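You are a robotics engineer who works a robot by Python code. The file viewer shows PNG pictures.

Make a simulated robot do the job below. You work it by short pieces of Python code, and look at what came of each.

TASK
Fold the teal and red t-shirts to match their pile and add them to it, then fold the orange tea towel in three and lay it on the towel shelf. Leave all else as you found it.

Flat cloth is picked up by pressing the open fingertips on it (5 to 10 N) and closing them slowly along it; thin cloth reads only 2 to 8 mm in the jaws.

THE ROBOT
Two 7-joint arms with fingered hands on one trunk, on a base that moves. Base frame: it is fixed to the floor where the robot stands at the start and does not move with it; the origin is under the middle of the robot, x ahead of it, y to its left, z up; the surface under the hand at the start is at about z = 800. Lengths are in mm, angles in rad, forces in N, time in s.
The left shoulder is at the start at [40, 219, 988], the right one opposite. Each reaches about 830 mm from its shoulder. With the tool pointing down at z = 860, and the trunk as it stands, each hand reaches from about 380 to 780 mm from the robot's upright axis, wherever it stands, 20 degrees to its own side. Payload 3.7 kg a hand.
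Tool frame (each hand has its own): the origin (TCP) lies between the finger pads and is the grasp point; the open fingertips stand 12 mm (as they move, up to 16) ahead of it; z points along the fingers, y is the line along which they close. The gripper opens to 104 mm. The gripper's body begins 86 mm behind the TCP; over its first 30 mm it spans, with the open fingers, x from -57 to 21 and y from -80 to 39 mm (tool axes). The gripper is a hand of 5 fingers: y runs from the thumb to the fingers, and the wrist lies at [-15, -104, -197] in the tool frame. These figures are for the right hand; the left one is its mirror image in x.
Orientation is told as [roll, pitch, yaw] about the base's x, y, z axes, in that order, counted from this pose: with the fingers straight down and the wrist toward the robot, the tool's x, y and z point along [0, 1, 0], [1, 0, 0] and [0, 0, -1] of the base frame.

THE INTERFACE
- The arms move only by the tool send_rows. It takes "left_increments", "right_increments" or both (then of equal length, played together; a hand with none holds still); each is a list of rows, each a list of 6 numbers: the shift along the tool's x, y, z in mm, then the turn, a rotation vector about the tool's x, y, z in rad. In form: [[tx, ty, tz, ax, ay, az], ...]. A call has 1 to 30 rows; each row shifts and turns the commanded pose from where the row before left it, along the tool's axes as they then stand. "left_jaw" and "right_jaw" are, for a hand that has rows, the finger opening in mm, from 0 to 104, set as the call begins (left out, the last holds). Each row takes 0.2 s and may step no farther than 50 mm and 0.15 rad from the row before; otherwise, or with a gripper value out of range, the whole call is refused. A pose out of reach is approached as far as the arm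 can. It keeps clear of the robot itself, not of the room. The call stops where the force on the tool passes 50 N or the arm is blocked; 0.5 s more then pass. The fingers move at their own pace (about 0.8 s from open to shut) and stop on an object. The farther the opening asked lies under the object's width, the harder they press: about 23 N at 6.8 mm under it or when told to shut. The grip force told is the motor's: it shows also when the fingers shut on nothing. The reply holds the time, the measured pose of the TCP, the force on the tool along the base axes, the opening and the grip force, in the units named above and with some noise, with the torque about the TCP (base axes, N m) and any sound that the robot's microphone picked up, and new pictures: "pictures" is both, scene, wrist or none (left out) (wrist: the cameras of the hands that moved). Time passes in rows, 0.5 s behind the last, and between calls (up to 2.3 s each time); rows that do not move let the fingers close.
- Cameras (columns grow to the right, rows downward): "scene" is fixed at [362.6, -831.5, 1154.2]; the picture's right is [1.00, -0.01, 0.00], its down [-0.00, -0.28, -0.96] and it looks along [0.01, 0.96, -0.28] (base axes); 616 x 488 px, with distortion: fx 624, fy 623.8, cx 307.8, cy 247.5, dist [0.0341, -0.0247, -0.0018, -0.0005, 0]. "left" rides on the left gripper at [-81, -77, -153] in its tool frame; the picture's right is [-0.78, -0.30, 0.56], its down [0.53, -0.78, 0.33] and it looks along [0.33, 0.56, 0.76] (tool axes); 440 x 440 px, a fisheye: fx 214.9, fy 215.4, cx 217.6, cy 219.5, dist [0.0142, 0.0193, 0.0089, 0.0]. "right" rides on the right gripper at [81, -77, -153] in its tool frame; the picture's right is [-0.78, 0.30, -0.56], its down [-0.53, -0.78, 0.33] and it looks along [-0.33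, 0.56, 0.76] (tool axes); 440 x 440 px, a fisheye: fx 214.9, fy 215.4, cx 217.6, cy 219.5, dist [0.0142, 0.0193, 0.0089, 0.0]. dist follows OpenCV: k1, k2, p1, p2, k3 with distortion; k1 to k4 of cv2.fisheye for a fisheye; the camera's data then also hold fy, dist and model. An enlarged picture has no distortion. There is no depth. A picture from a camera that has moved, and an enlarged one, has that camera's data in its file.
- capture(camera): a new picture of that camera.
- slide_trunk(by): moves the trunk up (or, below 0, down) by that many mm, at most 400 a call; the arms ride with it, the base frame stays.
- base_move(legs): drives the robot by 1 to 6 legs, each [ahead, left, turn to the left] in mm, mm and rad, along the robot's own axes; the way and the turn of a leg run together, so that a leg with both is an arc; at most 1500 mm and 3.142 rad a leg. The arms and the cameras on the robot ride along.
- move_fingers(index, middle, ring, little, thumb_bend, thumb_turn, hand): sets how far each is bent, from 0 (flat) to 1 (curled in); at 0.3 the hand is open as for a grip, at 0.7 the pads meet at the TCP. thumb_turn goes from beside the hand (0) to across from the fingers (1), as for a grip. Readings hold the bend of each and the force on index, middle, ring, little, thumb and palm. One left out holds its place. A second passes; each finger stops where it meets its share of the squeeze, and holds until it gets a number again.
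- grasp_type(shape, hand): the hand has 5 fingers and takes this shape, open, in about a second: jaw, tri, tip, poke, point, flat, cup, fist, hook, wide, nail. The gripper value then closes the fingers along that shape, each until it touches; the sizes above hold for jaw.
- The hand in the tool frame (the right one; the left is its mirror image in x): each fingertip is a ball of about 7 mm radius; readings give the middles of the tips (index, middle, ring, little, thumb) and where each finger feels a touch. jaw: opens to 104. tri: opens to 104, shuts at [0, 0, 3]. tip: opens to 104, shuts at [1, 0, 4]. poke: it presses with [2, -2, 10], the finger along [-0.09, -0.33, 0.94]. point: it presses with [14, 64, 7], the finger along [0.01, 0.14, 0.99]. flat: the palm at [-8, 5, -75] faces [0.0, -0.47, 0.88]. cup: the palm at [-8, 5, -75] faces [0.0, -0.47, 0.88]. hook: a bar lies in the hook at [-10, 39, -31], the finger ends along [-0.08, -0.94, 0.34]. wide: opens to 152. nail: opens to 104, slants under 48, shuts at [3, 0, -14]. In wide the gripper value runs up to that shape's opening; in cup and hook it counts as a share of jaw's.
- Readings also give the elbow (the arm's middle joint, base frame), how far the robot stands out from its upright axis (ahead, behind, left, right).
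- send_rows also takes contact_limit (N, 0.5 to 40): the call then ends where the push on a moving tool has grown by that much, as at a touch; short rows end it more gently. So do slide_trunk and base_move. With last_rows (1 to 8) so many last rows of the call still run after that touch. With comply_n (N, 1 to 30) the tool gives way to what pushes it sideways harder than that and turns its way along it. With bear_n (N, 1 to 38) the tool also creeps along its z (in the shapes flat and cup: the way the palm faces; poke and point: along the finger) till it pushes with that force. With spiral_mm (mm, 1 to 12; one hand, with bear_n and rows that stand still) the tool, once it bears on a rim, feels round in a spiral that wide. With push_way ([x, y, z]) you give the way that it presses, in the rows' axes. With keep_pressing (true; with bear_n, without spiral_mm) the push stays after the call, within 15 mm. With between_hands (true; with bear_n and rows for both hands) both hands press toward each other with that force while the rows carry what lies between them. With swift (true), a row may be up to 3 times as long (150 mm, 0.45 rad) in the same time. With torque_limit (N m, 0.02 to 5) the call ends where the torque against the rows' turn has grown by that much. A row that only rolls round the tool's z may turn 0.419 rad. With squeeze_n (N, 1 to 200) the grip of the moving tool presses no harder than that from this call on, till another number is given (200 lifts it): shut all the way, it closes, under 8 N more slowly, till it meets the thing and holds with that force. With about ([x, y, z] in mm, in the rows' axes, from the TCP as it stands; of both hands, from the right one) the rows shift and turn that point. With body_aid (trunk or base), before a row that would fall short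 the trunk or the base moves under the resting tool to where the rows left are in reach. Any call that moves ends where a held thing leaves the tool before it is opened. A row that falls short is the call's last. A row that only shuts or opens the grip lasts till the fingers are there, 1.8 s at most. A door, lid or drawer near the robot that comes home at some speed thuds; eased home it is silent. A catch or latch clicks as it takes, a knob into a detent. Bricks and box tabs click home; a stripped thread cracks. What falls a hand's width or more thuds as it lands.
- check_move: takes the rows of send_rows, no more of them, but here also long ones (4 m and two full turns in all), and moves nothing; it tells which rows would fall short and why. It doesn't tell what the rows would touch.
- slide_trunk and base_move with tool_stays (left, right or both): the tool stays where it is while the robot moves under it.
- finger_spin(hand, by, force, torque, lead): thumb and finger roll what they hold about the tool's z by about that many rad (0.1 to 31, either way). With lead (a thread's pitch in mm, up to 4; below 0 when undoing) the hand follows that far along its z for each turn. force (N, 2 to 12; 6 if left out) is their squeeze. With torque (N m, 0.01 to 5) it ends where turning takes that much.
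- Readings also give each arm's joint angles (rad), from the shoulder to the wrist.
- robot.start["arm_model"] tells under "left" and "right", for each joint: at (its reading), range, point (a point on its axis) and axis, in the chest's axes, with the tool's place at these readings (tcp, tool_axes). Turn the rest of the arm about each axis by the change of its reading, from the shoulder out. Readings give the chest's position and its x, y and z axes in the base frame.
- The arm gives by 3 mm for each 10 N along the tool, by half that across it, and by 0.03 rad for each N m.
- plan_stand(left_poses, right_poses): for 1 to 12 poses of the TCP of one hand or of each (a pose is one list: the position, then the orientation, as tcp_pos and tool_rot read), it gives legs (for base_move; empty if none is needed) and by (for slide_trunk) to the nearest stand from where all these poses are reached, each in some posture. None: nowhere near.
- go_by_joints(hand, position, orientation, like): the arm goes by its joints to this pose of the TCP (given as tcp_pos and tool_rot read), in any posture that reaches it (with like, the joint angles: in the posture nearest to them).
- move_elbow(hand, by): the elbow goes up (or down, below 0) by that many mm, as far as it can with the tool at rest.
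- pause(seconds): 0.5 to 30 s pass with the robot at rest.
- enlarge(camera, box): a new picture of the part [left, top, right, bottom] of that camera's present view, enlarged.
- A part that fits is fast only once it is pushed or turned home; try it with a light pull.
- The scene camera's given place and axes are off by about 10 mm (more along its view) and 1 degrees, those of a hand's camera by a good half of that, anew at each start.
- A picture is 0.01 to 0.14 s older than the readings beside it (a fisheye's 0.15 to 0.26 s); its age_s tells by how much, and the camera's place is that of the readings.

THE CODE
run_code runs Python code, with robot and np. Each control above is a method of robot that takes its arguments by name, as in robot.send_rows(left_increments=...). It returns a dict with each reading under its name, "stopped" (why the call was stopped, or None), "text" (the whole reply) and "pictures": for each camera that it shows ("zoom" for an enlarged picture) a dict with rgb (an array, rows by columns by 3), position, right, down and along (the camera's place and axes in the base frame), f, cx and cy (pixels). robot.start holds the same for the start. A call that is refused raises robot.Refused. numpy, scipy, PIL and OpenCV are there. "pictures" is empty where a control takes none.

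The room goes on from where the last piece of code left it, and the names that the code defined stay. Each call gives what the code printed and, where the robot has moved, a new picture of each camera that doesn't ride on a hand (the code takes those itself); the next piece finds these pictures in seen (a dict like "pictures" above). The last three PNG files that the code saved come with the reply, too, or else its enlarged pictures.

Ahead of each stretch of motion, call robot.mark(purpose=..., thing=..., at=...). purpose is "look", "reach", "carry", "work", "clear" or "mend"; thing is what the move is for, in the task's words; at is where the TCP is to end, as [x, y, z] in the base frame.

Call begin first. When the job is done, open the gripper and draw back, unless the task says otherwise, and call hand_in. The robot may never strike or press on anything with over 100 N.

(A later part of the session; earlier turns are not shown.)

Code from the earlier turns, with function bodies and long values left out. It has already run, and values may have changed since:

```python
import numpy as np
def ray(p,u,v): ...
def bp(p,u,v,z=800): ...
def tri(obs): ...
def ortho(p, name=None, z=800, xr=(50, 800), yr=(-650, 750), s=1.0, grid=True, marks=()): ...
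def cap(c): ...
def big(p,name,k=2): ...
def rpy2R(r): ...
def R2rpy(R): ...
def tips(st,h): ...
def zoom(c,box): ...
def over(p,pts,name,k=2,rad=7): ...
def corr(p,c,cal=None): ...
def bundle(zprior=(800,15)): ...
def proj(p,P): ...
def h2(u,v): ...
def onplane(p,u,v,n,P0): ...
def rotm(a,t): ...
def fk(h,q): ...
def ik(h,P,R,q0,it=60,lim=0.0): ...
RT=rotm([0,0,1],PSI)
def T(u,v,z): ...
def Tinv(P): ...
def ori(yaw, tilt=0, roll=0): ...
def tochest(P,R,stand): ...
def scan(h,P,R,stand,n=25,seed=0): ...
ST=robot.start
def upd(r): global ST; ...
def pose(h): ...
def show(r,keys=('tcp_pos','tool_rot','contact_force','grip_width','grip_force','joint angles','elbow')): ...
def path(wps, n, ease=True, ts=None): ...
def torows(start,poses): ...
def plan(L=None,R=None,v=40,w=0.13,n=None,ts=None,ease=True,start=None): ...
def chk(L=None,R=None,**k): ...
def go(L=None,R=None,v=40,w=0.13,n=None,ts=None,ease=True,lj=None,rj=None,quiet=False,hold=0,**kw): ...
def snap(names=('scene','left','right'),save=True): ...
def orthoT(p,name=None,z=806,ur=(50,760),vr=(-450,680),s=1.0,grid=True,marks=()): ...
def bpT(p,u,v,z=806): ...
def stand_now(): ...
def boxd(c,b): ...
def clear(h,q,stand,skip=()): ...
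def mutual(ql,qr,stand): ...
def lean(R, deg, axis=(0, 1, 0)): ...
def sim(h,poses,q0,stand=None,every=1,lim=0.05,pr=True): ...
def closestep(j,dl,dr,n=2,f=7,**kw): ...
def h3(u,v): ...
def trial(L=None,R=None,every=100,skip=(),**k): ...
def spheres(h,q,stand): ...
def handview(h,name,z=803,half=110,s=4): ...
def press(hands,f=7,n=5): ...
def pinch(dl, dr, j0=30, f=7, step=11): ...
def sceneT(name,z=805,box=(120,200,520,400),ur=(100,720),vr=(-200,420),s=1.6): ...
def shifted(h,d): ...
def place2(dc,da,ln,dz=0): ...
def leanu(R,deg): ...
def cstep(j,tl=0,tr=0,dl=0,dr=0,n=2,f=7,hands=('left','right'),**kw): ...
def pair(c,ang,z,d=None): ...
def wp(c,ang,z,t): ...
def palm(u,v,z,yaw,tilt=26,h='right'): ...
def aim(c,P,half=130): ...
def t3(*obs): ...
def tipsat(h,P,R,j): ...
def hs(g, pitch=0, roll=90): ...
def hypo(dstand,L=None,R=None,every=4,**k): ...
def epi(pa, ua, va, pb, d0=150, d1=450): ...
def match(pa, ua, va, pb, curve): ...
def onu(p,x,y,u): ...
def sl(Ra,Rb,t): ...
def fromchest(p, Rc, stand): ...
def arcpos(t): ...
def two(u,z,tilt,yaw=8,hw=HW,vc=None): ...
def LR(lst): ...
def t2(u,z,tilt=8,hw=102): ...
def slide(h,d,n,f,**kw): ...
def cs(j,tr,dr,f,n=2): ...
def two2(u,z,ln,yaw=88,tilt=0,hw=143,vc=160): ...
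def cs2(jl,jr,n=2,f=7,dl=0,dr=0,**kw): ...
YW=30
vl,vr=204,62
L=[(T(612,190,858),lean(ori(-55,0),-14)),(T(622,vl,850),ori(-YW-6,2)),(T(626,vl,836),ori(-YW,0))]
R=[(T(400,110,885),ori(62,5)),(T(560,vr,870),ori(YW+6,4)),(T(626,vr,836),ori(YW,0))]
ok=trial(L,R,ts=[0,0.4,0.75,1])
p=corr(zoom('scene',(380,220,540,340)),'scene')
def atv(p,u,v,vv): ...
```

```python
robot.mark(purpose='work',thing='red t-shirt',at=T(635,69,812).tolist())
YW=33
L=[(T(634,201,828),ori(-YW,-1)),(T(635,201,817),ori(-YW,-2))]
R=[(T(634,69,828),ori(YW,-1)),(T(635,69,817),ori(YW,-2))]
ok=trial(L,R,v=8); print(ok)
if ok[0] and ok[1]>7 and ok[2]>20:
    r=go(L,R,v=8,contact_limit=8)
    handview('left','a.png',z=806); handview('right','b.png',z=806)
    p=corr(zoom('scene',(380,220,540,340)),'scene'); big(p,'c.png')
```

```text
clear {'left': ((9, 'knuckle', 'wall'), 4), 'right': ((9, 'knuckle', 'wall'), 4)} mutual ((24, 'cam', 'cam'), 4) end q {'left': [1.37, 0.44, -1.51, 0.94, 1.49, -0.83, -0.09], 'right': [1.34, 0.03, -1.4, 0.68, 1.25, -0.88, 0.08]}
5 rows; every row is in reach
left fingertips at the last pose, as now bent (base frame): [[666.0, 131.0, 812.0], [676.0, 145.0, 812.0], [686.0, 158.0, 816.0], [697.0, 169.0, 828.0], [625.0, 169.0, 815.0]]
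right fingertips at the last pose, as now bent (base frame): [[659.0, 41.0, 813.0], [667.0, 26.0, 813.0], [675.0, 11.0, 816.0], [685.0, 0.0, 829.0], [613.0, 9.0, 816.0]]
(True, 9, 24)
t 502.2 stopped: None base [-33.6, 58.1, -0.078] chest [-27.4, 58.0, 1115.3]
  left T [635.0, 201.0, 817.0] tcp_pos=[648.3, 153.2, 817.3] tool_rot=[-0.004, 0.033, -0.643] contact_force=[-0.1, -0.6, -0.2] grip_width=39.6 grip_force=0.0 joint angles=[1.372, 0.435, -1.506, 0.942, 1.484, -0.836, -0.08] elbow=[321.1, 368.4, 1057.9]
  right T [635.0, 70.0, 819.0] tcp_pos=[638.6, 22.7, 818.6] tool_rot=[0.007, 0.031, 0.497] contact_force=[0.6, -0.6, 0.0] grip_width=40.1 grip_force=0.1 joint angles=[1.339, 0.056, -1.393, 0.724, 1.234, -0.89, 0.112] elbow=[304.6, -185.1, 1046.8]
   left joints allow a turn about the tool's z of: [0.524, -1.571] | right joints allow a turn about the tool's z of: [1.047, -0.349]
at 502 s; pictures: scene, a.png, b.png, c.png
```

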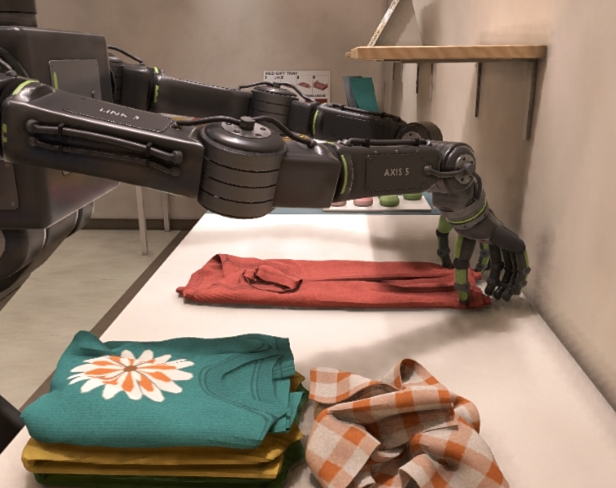

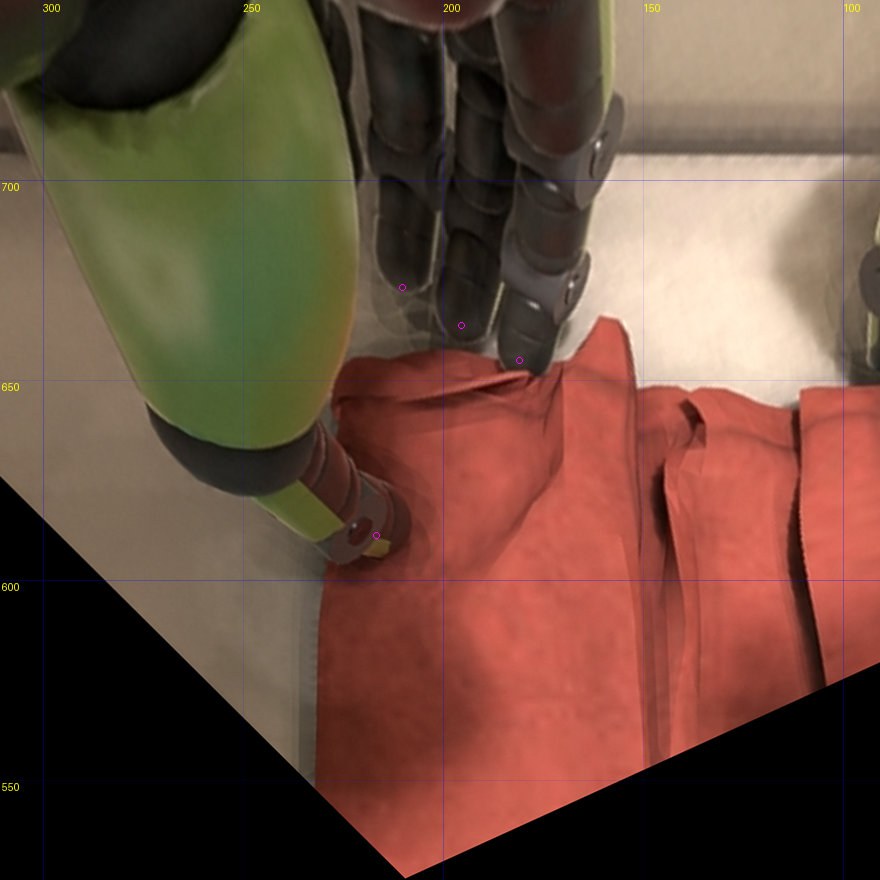

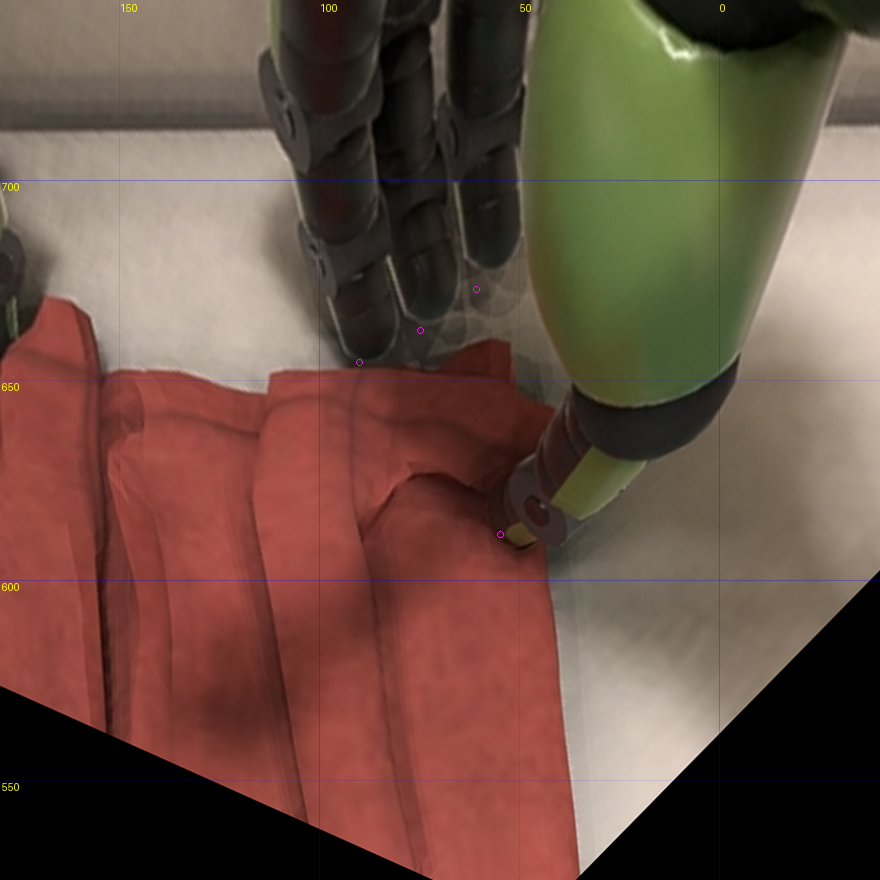

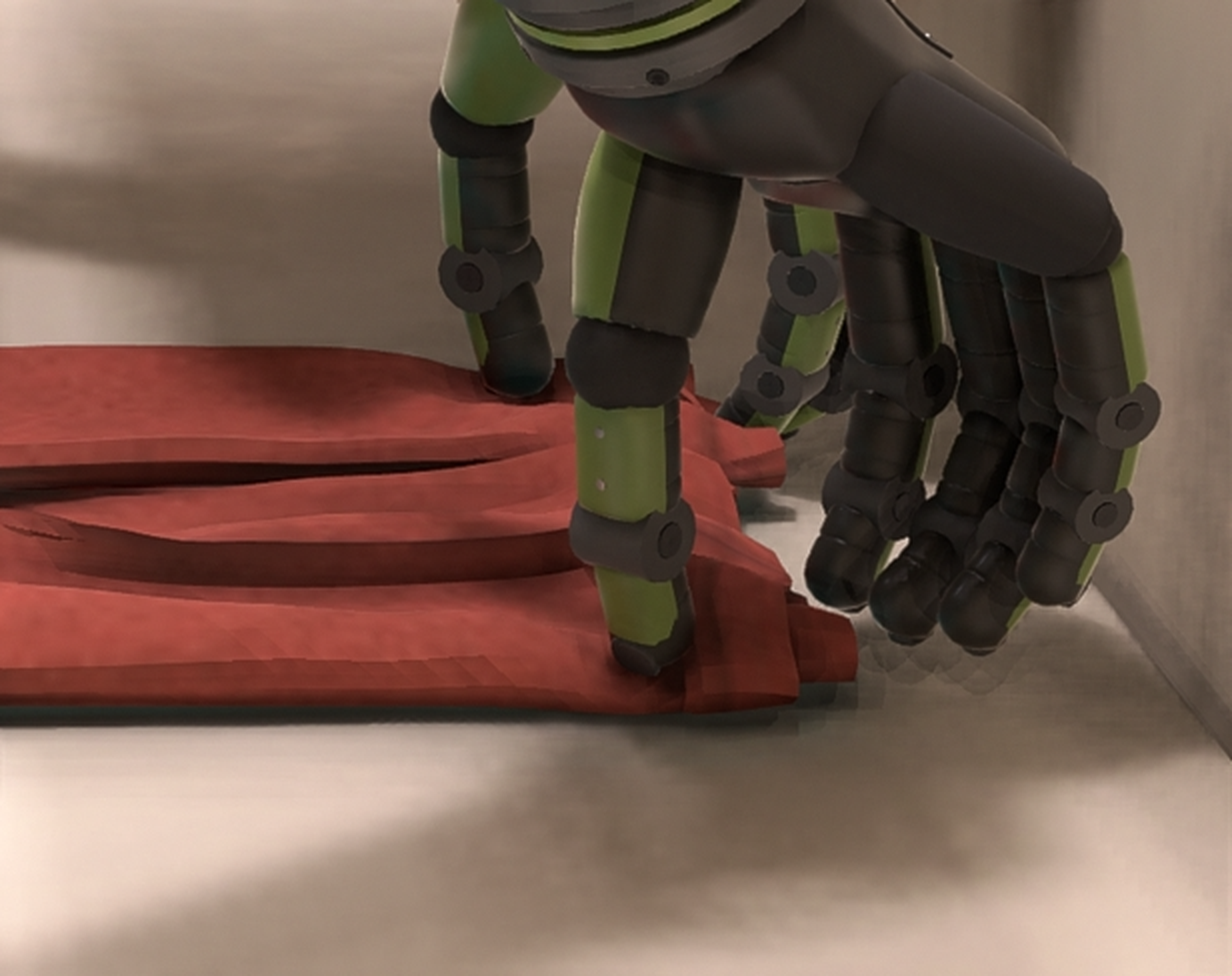

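```python
cs2(40,40,n=4,squeeze_n=22)
cs2(30,30,dl=-3,dr=-3); cs2(21,21,dl=-3,dr=-3); cs2(12,12,dl=-3,dr=-3); cs2(0,0,n=3,dl=-2,dr=-2)
show(ST)
L=[(T(612,204,845),ori(-YW,6))]; R=[(T(612,66,845),ori(YW,6))]
ok=trial(L,R,v=12); print(ok)
if ok[0] and ok[2]>15: go(L,R,v=12)
handview('left','a.png',z=806); handview('right','b.png',z=806)
p=corr(zoom('scene',(380,220,540,340)),'scene'); big(p,'c.png')
```

```text
40 40 [('l', 6.1, 38.6, 0.0, [802.5, 803.4, 806.0]), ('r', 6.4, 40.6, 0.1, [801.5, 802.1, 804.8])] None
30 30 [('l', 3.4, 25.5, 8.3, [802.5, 802.5, 807.6]), ('r', 1.9, 24.6, 8.2, [801.5, 800.5, 805.7])] None
21 21 [('l', 7.8, 18.7, 1.1, [802.6, 802.8, 805.3]), ('r', 6.8, 19.9, 0.9, [801.7, 802.1, 804.5])] None
12 12 [('l', 6.4, 12.8, 10.3, [801.9, 800.6, 804.4]), ('r', 6.1, 12.9, 11.5, [800.6, 799.7, 804.9])] None
0 0 [('l', 7.0, 7.9, 22.0, [803.2, 801.4, 805.7]), ('r', 7.9, 7.9, 22.0, [802.2, 800.7, 805.5])] None
t 507.6 stopped: None base [-33.6, 58.1, -0.078] chest [-29.2, 58.5, 1115.8]
  left T [626.0, 204.0, 813.0] tcp_pos=[639.6, 157.3, 813.1] tool_rot=[-0.004, 0.024, -0.642] contact_force=[1.3, -0.5, 7.0] grip_width=7.9 grip_force=22.0 joint angles=[1.356, 0.471, -1.506, 0.998, 1.461, -0.819, -0.054] elbow=[317.6, 377.6, 1056.1]
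  right T [626.0, 64.0, 812.0] tcp_pos=[628.6, 17.2, 812.1] tool_rot=[0.004, 0.029, 0.499] contact_force=[0.7, 1.3, 7.9] grip_width=7.9 grip_force=22.0 joint angles=[1.319, 0.098, -1.4, 0.803, 1.204, -0.885, 0.157] elbow=[299.6, -196.5, 1040.1]
   left joints allow a turn about the tool's z of: [0.524, -1.745] | right joints allow a turn about the tool's z of: [1.222, -0.349]
clear {'left': ((21, 'knuckle', 'wall'), 0), 'right': ((21, 'knuckle', 'wall'), 0)} mutual ((36, 'cam', 'cam'), 0) end q {'left': [1.36, 0.62, -1.5, 1.26, 1.36, -0.72, 0.1], 'right': [1.32, 0.24, -1.42, 1.11, 1.06, -0.83, 0.37]}
5 rows; every row is in reach
left fingertips at the last pose, as now bent (base frame): [[631.0, 147.0, 836.0], [641.0, 161.0, 836.0], [647.0, 177.0, 839.0], [657.0, 188.0, 852.0], [620.0, 160.0, 838.0]]
right fingertips at the last pose, as now bent (base frame): [[622.0, 31.0, 838.0], [630.0, 16.0, 837.0], [633.0, -1.0, 840.0], [641.0, -14.0, 853.0], [611.0, 20.0, 840.0]]
(True, 21, 36)
t 510.0 stopped: None base [-33.6, 58.1, -0.078] chest [-27.6, 57.2, 1114.1]
  left T [609.0, 205.0, 839.0] tcp_pos=[622.9, 158.8, 838.7] tool_rot=[0.0, -0.095, -0.654] contact_force=[0.6, 0.4, -0.7] grip_width=6.3 grip_force=22.0 joint angles=[1.356, 0.618, -1.492, 1.26, 1.356, -0.733, 0.089] elbow=[299.1, 419.3, 1058.3]
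  right T [610.0, 65.0, 839.0] tcp_pos=[613.5, 20.0, 839.4] tool_rot=[0.002, -0.095, 0.5] contact_force=[0.3, 0.4, 0.2] grip_width=5.1 grip_force=21.9 joint angles=[1.312, 0.251, -1.405, 1.126, 1.047, -0.843, 0.384] elbow=[288.8, -247.3, 1038.0]
   left joints allow a turn about the tool's z of: [0.873, -2.094] | right joints allow a turn about the tool's z of: [1.571, -0.873]
at 510 s; pictures: scene, a.png, b.png, c.png
```

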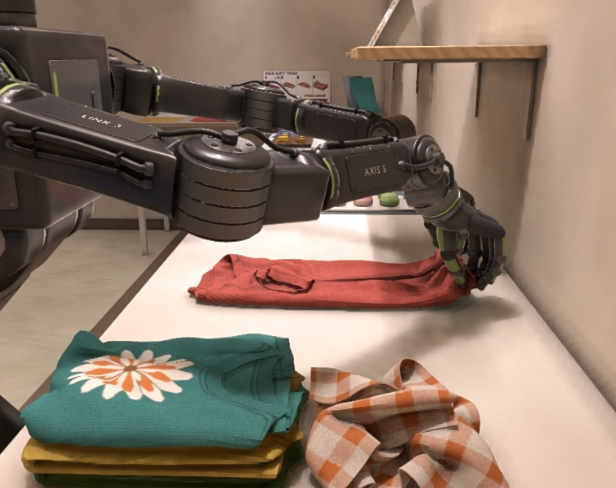

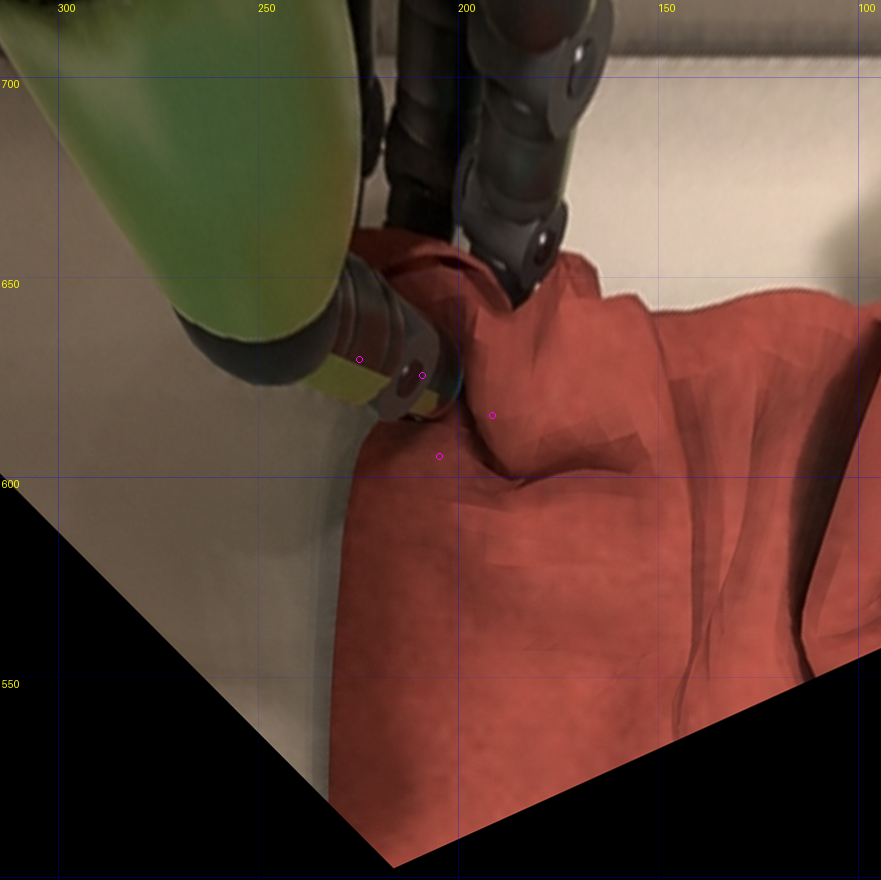

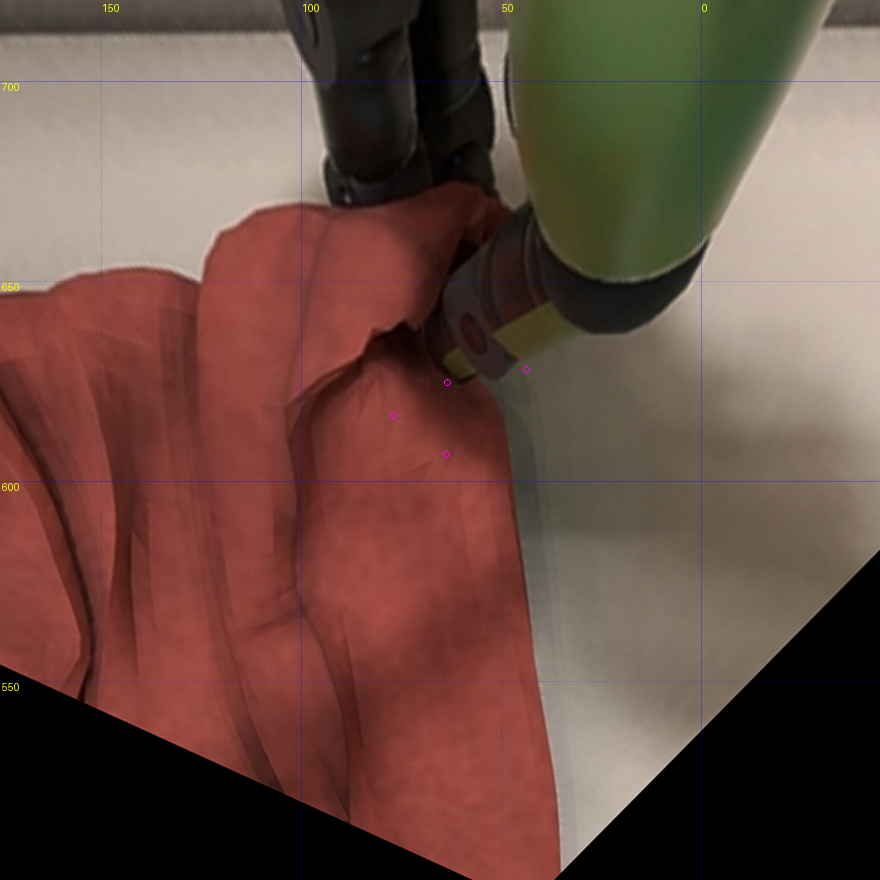

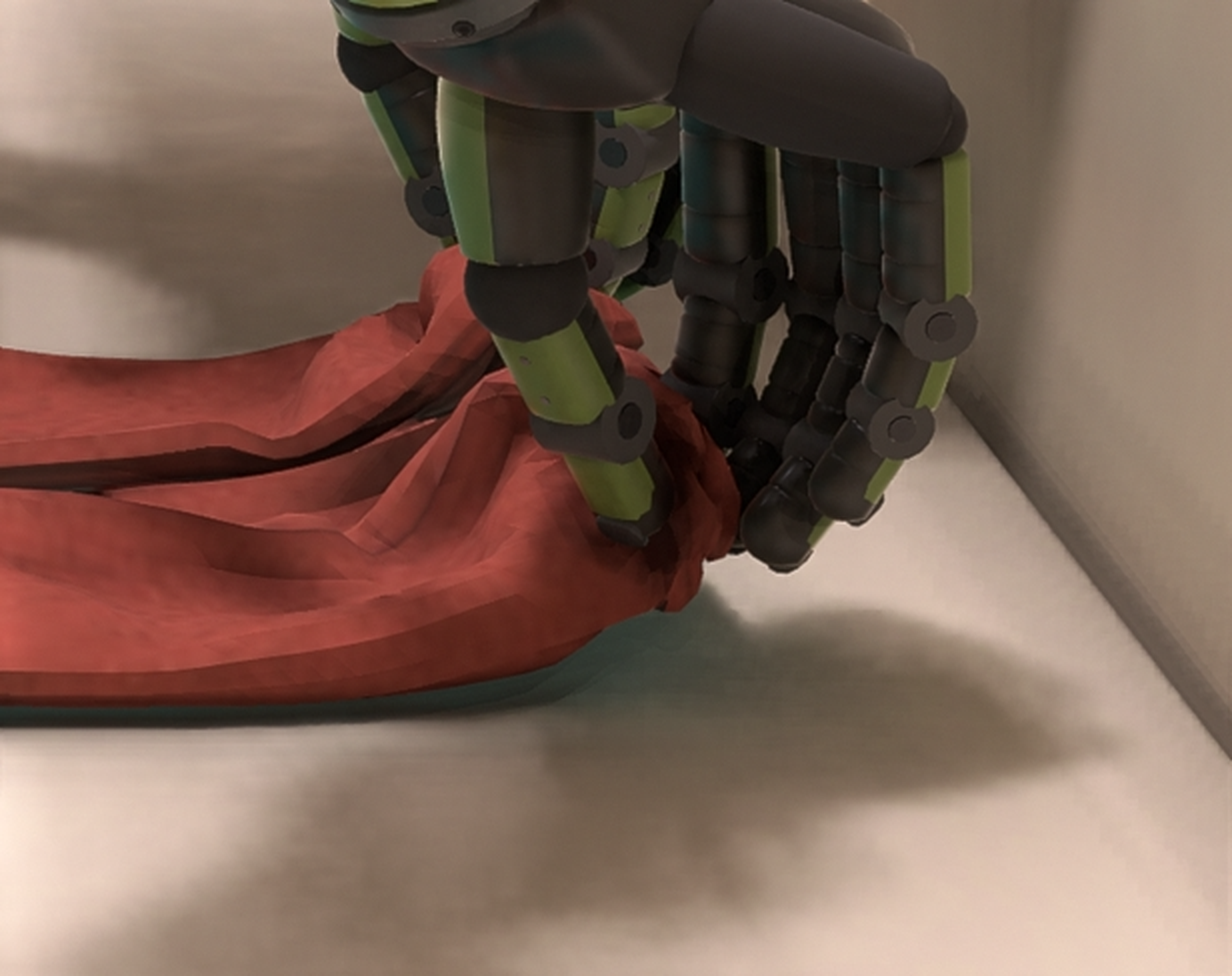

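```python
robot.mark(purpose='work',thing='red t-shirt',at=T(228,66,845).tolist())
def hh(u,z,tl,yw=33,hw=71,vc=136): return (T(u,vc+hw,z),ori(-yw,tl)),(T(u,vc-hw,z),ori(yw,tl))
L,R=LR([hh(580,885,16),hh(520,925,26)])
ok=trial(L,R,v=25); print(ok)
if ok[0] and ok[1]>15 and ok[2]>20:
    r=go(L,R,v=25,quiet=True)
    if not r['stopped']:
        r=upd(robot.base_move(legs=[[-195,0,0]])); show(r); print(stand_now())
p=corr(zoom('scene',(160,170,460,350)),'scene'); big(p,'a.png')
```

```text
clear {'left': ((28, 'wrist', 'shelf'), 4), 'right': ((43, 'fingers', 'wall'), 0)} mutual ((56, 'cam', 'cam'), 0) end q {'left': [1.25, 1.03, -1.36, 1.95, 0.82, -0.56, 0.65], 'right': [1.21, 0.56, -1.31, 1.87, 0.5, -0.9, 0.92]}
8 rows; every row is in reach
left fingertips at the last pose, as now bent (base frame): [[542.0, 155.0, 927.0], [552.0, 171.0, 927.0], [557.0, 187.0, 928.0], [563.0, 201.0, 940.0], [532.0, 169.0, 923.0]]
right fingertips at the last pose, as now bent (base frame): [[531.0, 37.0, 927.0], [538.0, 23.0, 926.0], [541.0, 4.0, 926.0], [544.0, -10.0, 939.0], [521.0, 26.0, 923.0]]
(True, 28, 56)
t 514.3 stopped: None base [-226.5, 70.0, -0.073] chest [-223.6, 71.4, 1113.0]
  left T [327.0, 210.0, 926.0] tcp_pos=[342.0, 185.5, 925.7] tool_rot=[0.0, -0.455, -0.652] contact_force=[0.7, -0.1, -0.6] grip_width=5.5 grip_force=21.7 joint angles=[1.262, 1.023, -1.367, 1.936, 0.855, -0.559, 0.621] elbow=[24.1, 534.5, 1064.5]
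  right T [327.0, 64.0, 925.0] tcp_pos=[330.8, 40.0, 925.3] tool_rot=[-0.006, -0.46, 0.508] contact_force=[0.8, 0.3, -0.5] grip_width=4.1 grip_force=22.7 joint angles=[1.201, 0.564, -1.304, 1.881, 0.492, -0.902, 0.911] elbow=[50.7, -322.8, 1018.2]
(np.float64(-228.27648758819652), np.float64(54.63300480841202), np.float64(0.06740809554499111), np.float64(1113.0))
at 514 s; pictures: scene, a.png
```

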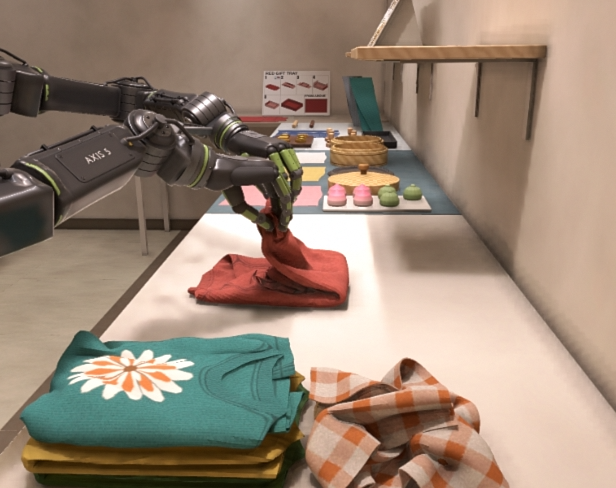

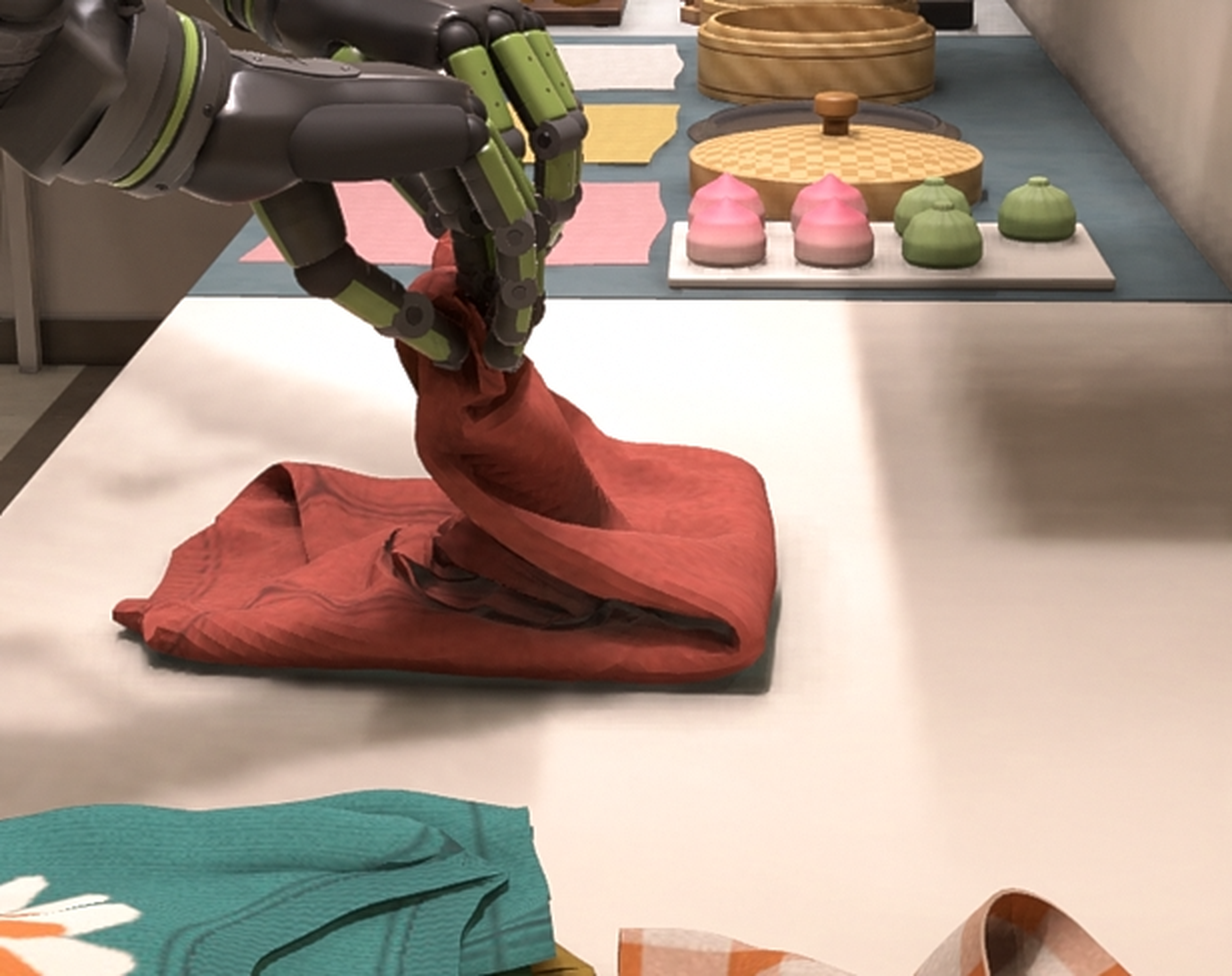

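```python
print('collar',atv(p,113,615,92),'fold',atv(p,772,630,42), 'foldL', atv(p,765,490,225))
for q in [(740,590),(640,565),(540,540),(460,495),(420,430),(440,380),(470,350)]: print(atv(p,*q,48))
S=snap(save=False); big(S['right'],'b.png'); big(S['left'],'c.png')
```

```text
collar [188.4  92.  808.2] fold [438.2  42.  824.6] foldL [438.2 225.  817.2]
[426.7  48.  837.5]
[391.   48.  846.5]
[355.3  48.  855.6]
[327.1  48.  872.2]
[313.4  48.  896.2]
[321.   48.  914.6]
[331.8  48.  925.6]
at 514 s; pictures: b.png, c.png
```

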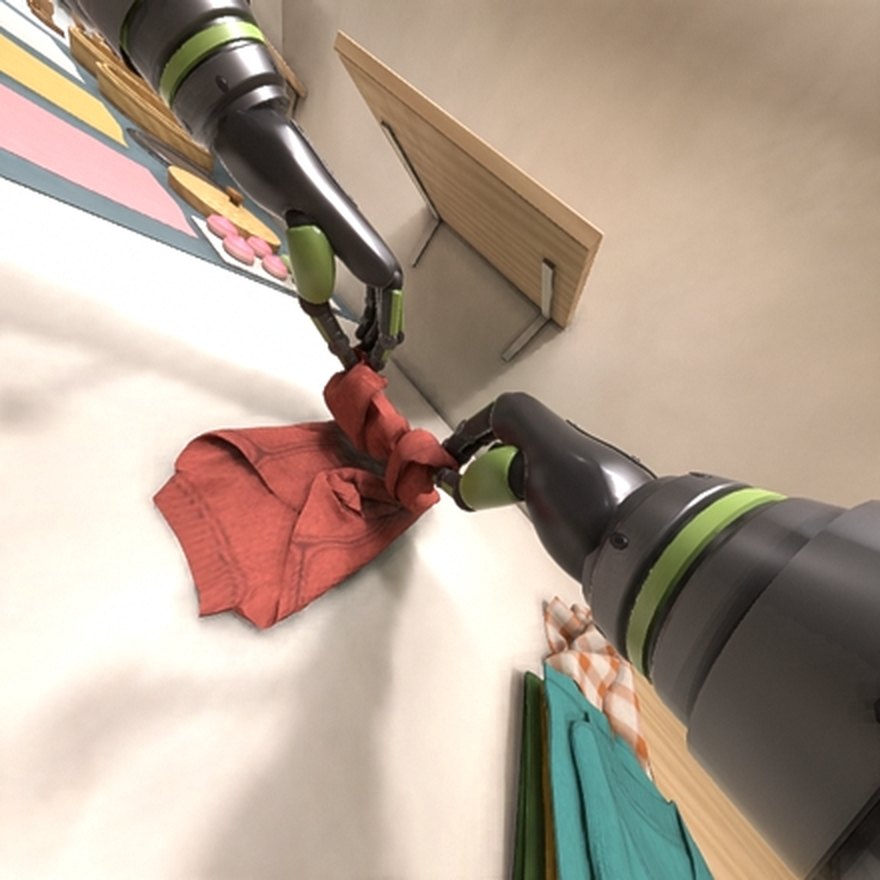

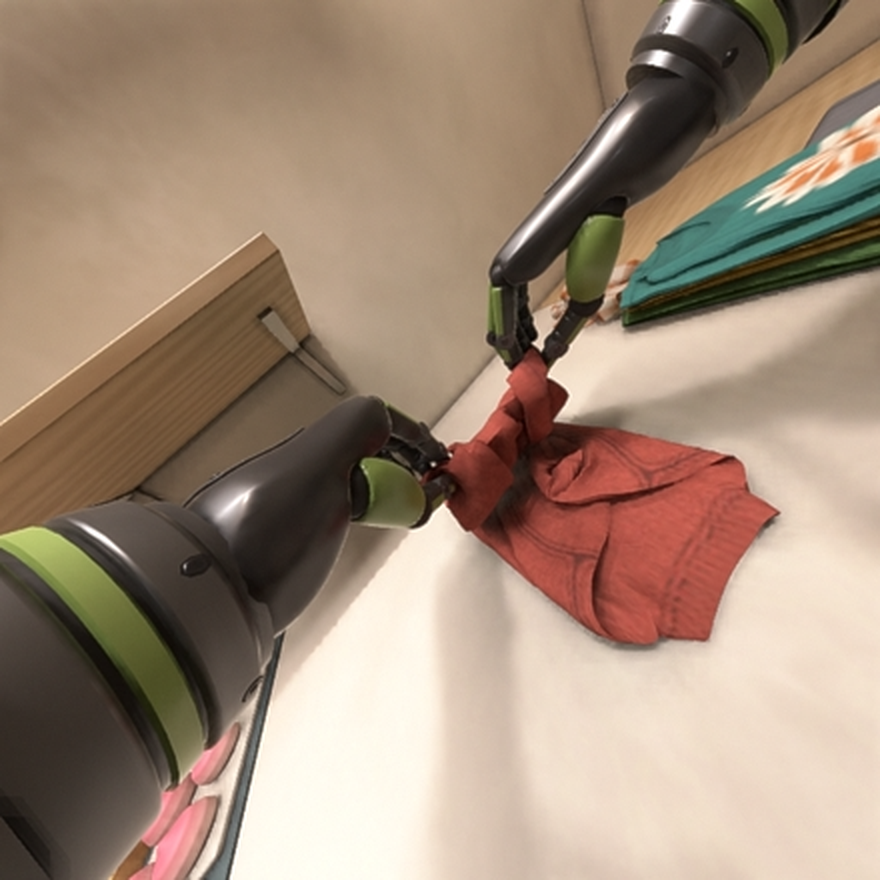

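```python
L,R=LR([hh(283,893,31,hw=76,vc=137),hh(248,858,35,hw=79,vc=137),hh(241,840,36,hw=79,vc=137)])
ok=trial(L,R,v=18); print(ok)
if ok[0] and ok[1]>15 and ok[2]>20:
    r=go(L,R,v=18)
p=corr(zoom('scene',(160,200,400,350)),'scene'); big(p,'a.png')
S=snap(save=False); big(S['right'],'b.png'); big(S['left'],'c.png')
```

```text
clear {'left': ((72, 'wrist', 'table'), 9), 'right': ((59, 'fore', 'pile'), 9)} mutual ((102, 'fingers', 'fingers'), 0) end q {'left': [0.51, 1.14, -1.0, 2.14, -0.09, -0.36, 1.18], 'right': [0.76, 0.66, -1.3, 2.1, -0.18, -0.83, 1.17]}
10 rows; every row is in reach
left fingertips at the last pose, as now bent (base frame): [[262.0, 182.0, 844.0], [272.0, 199.0, 843.0], [276.0, 216.0, 843.0], [280.0, 231.0, 854.0], [253.0, 196.0, 837.0]]
right fingertips at the last pose, as now bent (base frame): [[252.0, 50.0, 843.0], [258.0, 36.0, 842.0], [260.0, 18.0, 841.0], [262.0, 3.0, 853.0], [241.0, 41.0, 838.0]]
(True, 59, 102)
t 516.8 stopped: None base [-226.4, 70.0, -0.073] chest [-223.5, 72.5, 1114.4]
  left T [240.0, 216.0, 842.0] tcp_pos=[255.7, 197.1, 841.5] tool_rot=[-0.002, -0.626, -0.65] contact_force=[0.5, -0.1, 0.3] grip_width=5.6 grip_force=21.8 joint angles=[0.508, 1.136, -0.99, 2.145, -0.061, -0.372, 1.148] elbow=[-68.2, 560.8, 992.1]
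  right T [241.0, 60.0, 839.0] tcp_pos=[244.3, 42.0, 839.4] tool_rot=[0.002, -0.63, 0.501] contact_force=[1.4, 1.2, -1.3] grip_width=2.9 grip_force=22.1 joint angles=[0.747, 0.66, -1.29, 2.11, -0.182, -0.836, 1.162] elbow=[-33.0, -340.2, 925.3]
   left joints allow a turn about the tool's z of: [4.887, -2.094] | right joints allow a turn about the tool's z of: [1.745, -3.84]
at 517 s; pictures: scene, a.png, b.png, c.png
```

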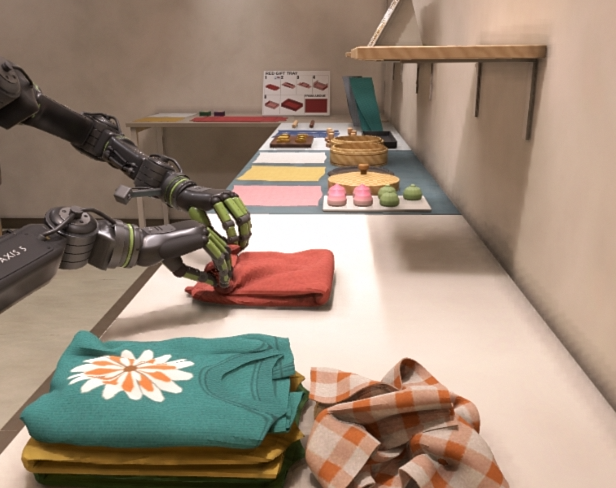

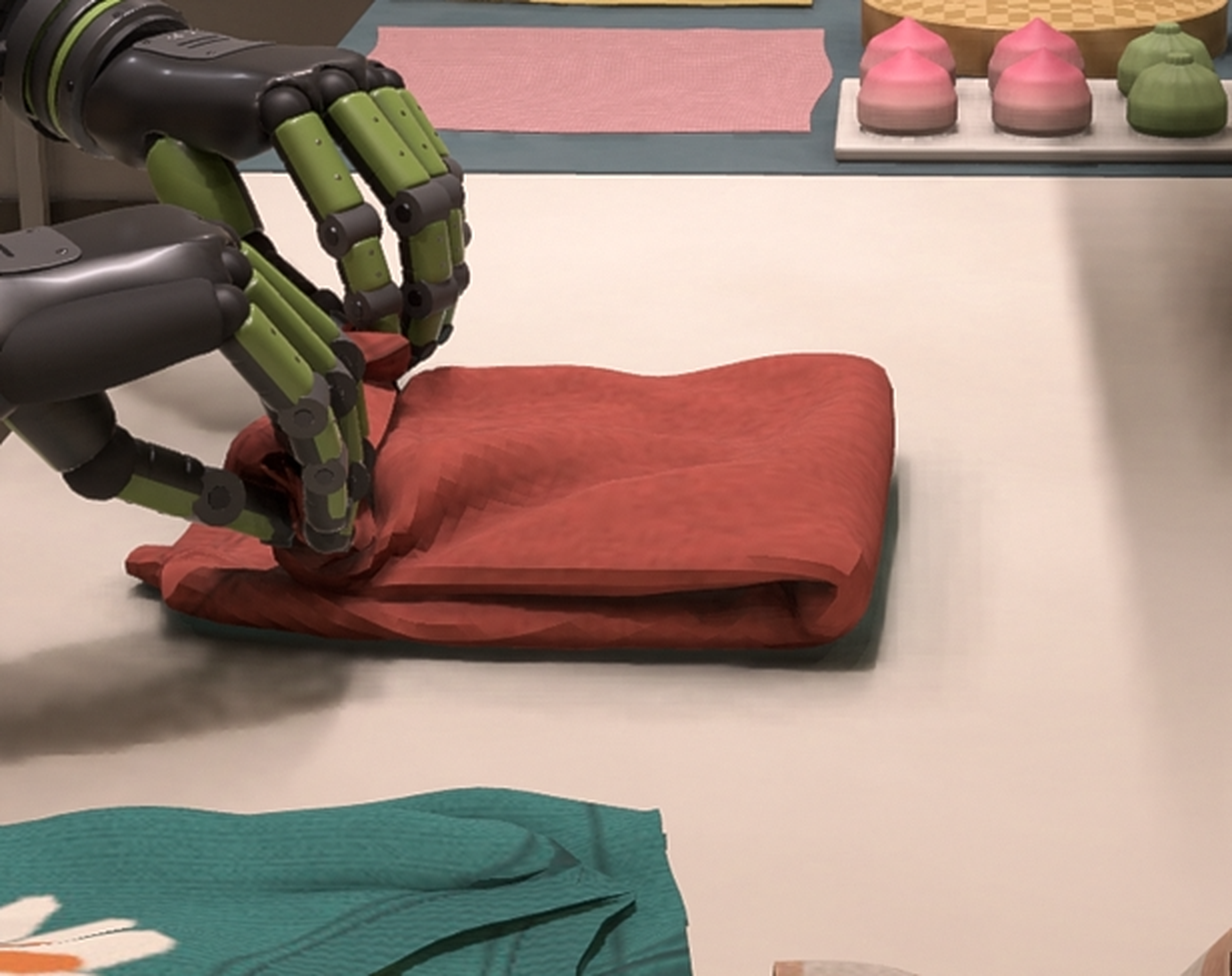

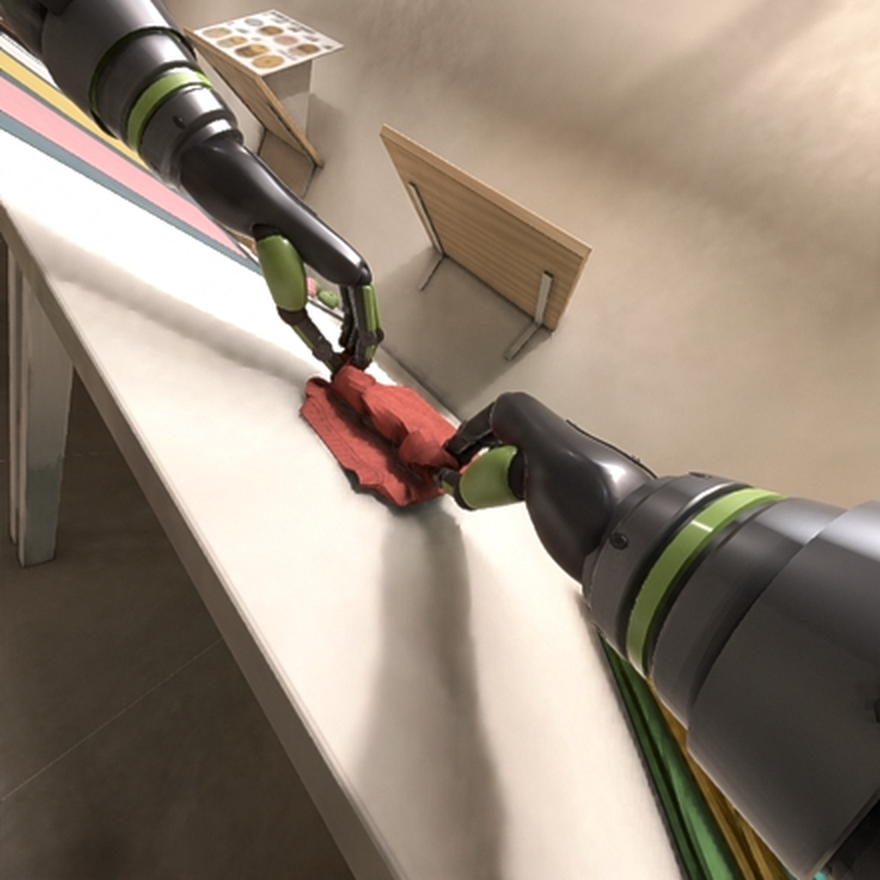

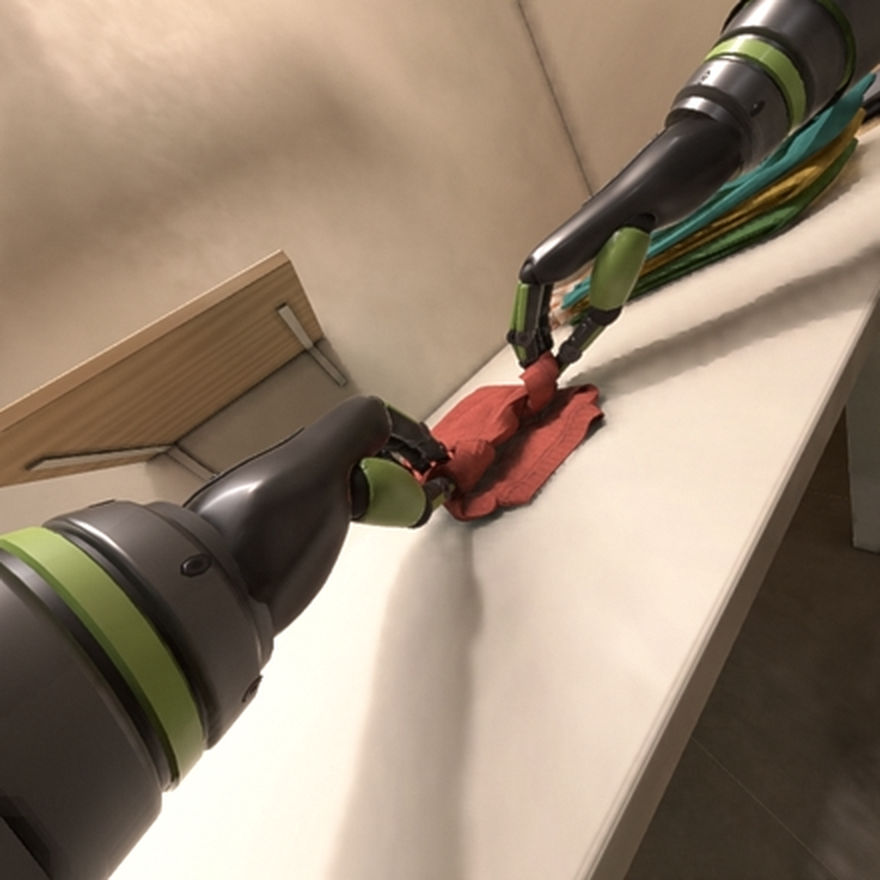

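```python
print('collar',atv(p,125,562,92),'fold',atv(p,882,570,42))
robot.mark(purpose='clear',thing='red t-shirt',at=T(180,58,870).tolist())
L,R=LR([hh(238,841,28,hw=79,vc=137),hh(222,840,16,yw=30,hw=79,vc=137),hh(196,839,10,yw=28,hw=79,vc=137),hh(176,842,8,yw=28,hw=80,vc=137),hh(175,872,8,yw=35,hw=84,vc=137)])
ok=trial(L,R,v=9); print(ok)
if ok[0] and ok[1]>15 and ok[2]>20:
    r=go(L,R,v=9,ease=False,lj=30,rj=30)
p=corr(zoom('scene',(140,200,380,350)),'scene'); big(p,'a.png')
S=snap(save=False)
orthoT(S['left'],'b.png',z=820,ur=(130,480),vr=(-30,300),s=2.5)
orthoT(S['right'],'c.png',z=820,ur=(130,480),vr=(-30,300),s=2.5)
```

```text
collar [183.6  92.  810.6] fold [414.7  42.  830. ]
clear {'left': ((75, 'wrist', 'table'), 0), 'right': ((60, 'fore', 'pile'), 0)} mutual ((59, 'cam', 'cam'), 24) end q {'left': [1.08, 1.19, -1.28, 2.34, 0.88, -0.91, 0.67], 'right': [1.08, 0.58, -1.3, 2.24, 0.61, -1.34, 0.96]}
33 rows; every row is in reach
left fingertips at the last pose, as now bent (base frame): [[197.0, 192.0, 867.0], [208.0, 209.0, 868.0], [213.0, 226.0, 871.0], [222.0, 236.0, 884.0], [188.0, 207.0, 869.0]]
right fingertips at the last pose, as now bent (base frame): [[186.0, 47.0, 870.0], [192.0, 33.0, 870.0], [195.0, 16.0, 872.0], [202.0, 4.0, 885.0], [176.0, 37.0, 871.0]]
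(True, 60, 59)
t 524.2 stopped: None base [-226.4, 70.0, -0.073] chest [-222.6, 72.1, 1111.9]
  left T [174.0, 220.0, 872.0] tcp_pos=[189.8, 206.3, 872.4] tool_rot=[0.001, -0.139, -0.683] contact_force=[0.6, -0.3, 0.6] grip_width=32.0 grip_force=0.1 joint angles=[1.084, 1.196, -1.278, 2.347, 0.878, -0.915, 0.67] elbow=[-29.2, 564.1, 1057.2]
  right T [174.0, 52.0, 872.0] tcp_pos=[177.3, 38.7, 872.1] tool_rot=[0.0, -0.137, 0.535] contact_force=[-0.7, 0.3, 0.0] grip_width=30.4 grip_force=0.0 joint angles=[1.093, 0.579, -1.3, 2.251, 0.614, -1.353, 0.963] elbow=[35.2, -325.8, 991.3]
   left joints allow a turn about the tool's z of: [3.665, -2.094] | right joints allow a turn about the tool's z of: [1.745, -4.014]
at 524 s; pictures: scene, a.png, b.png, c.png
```

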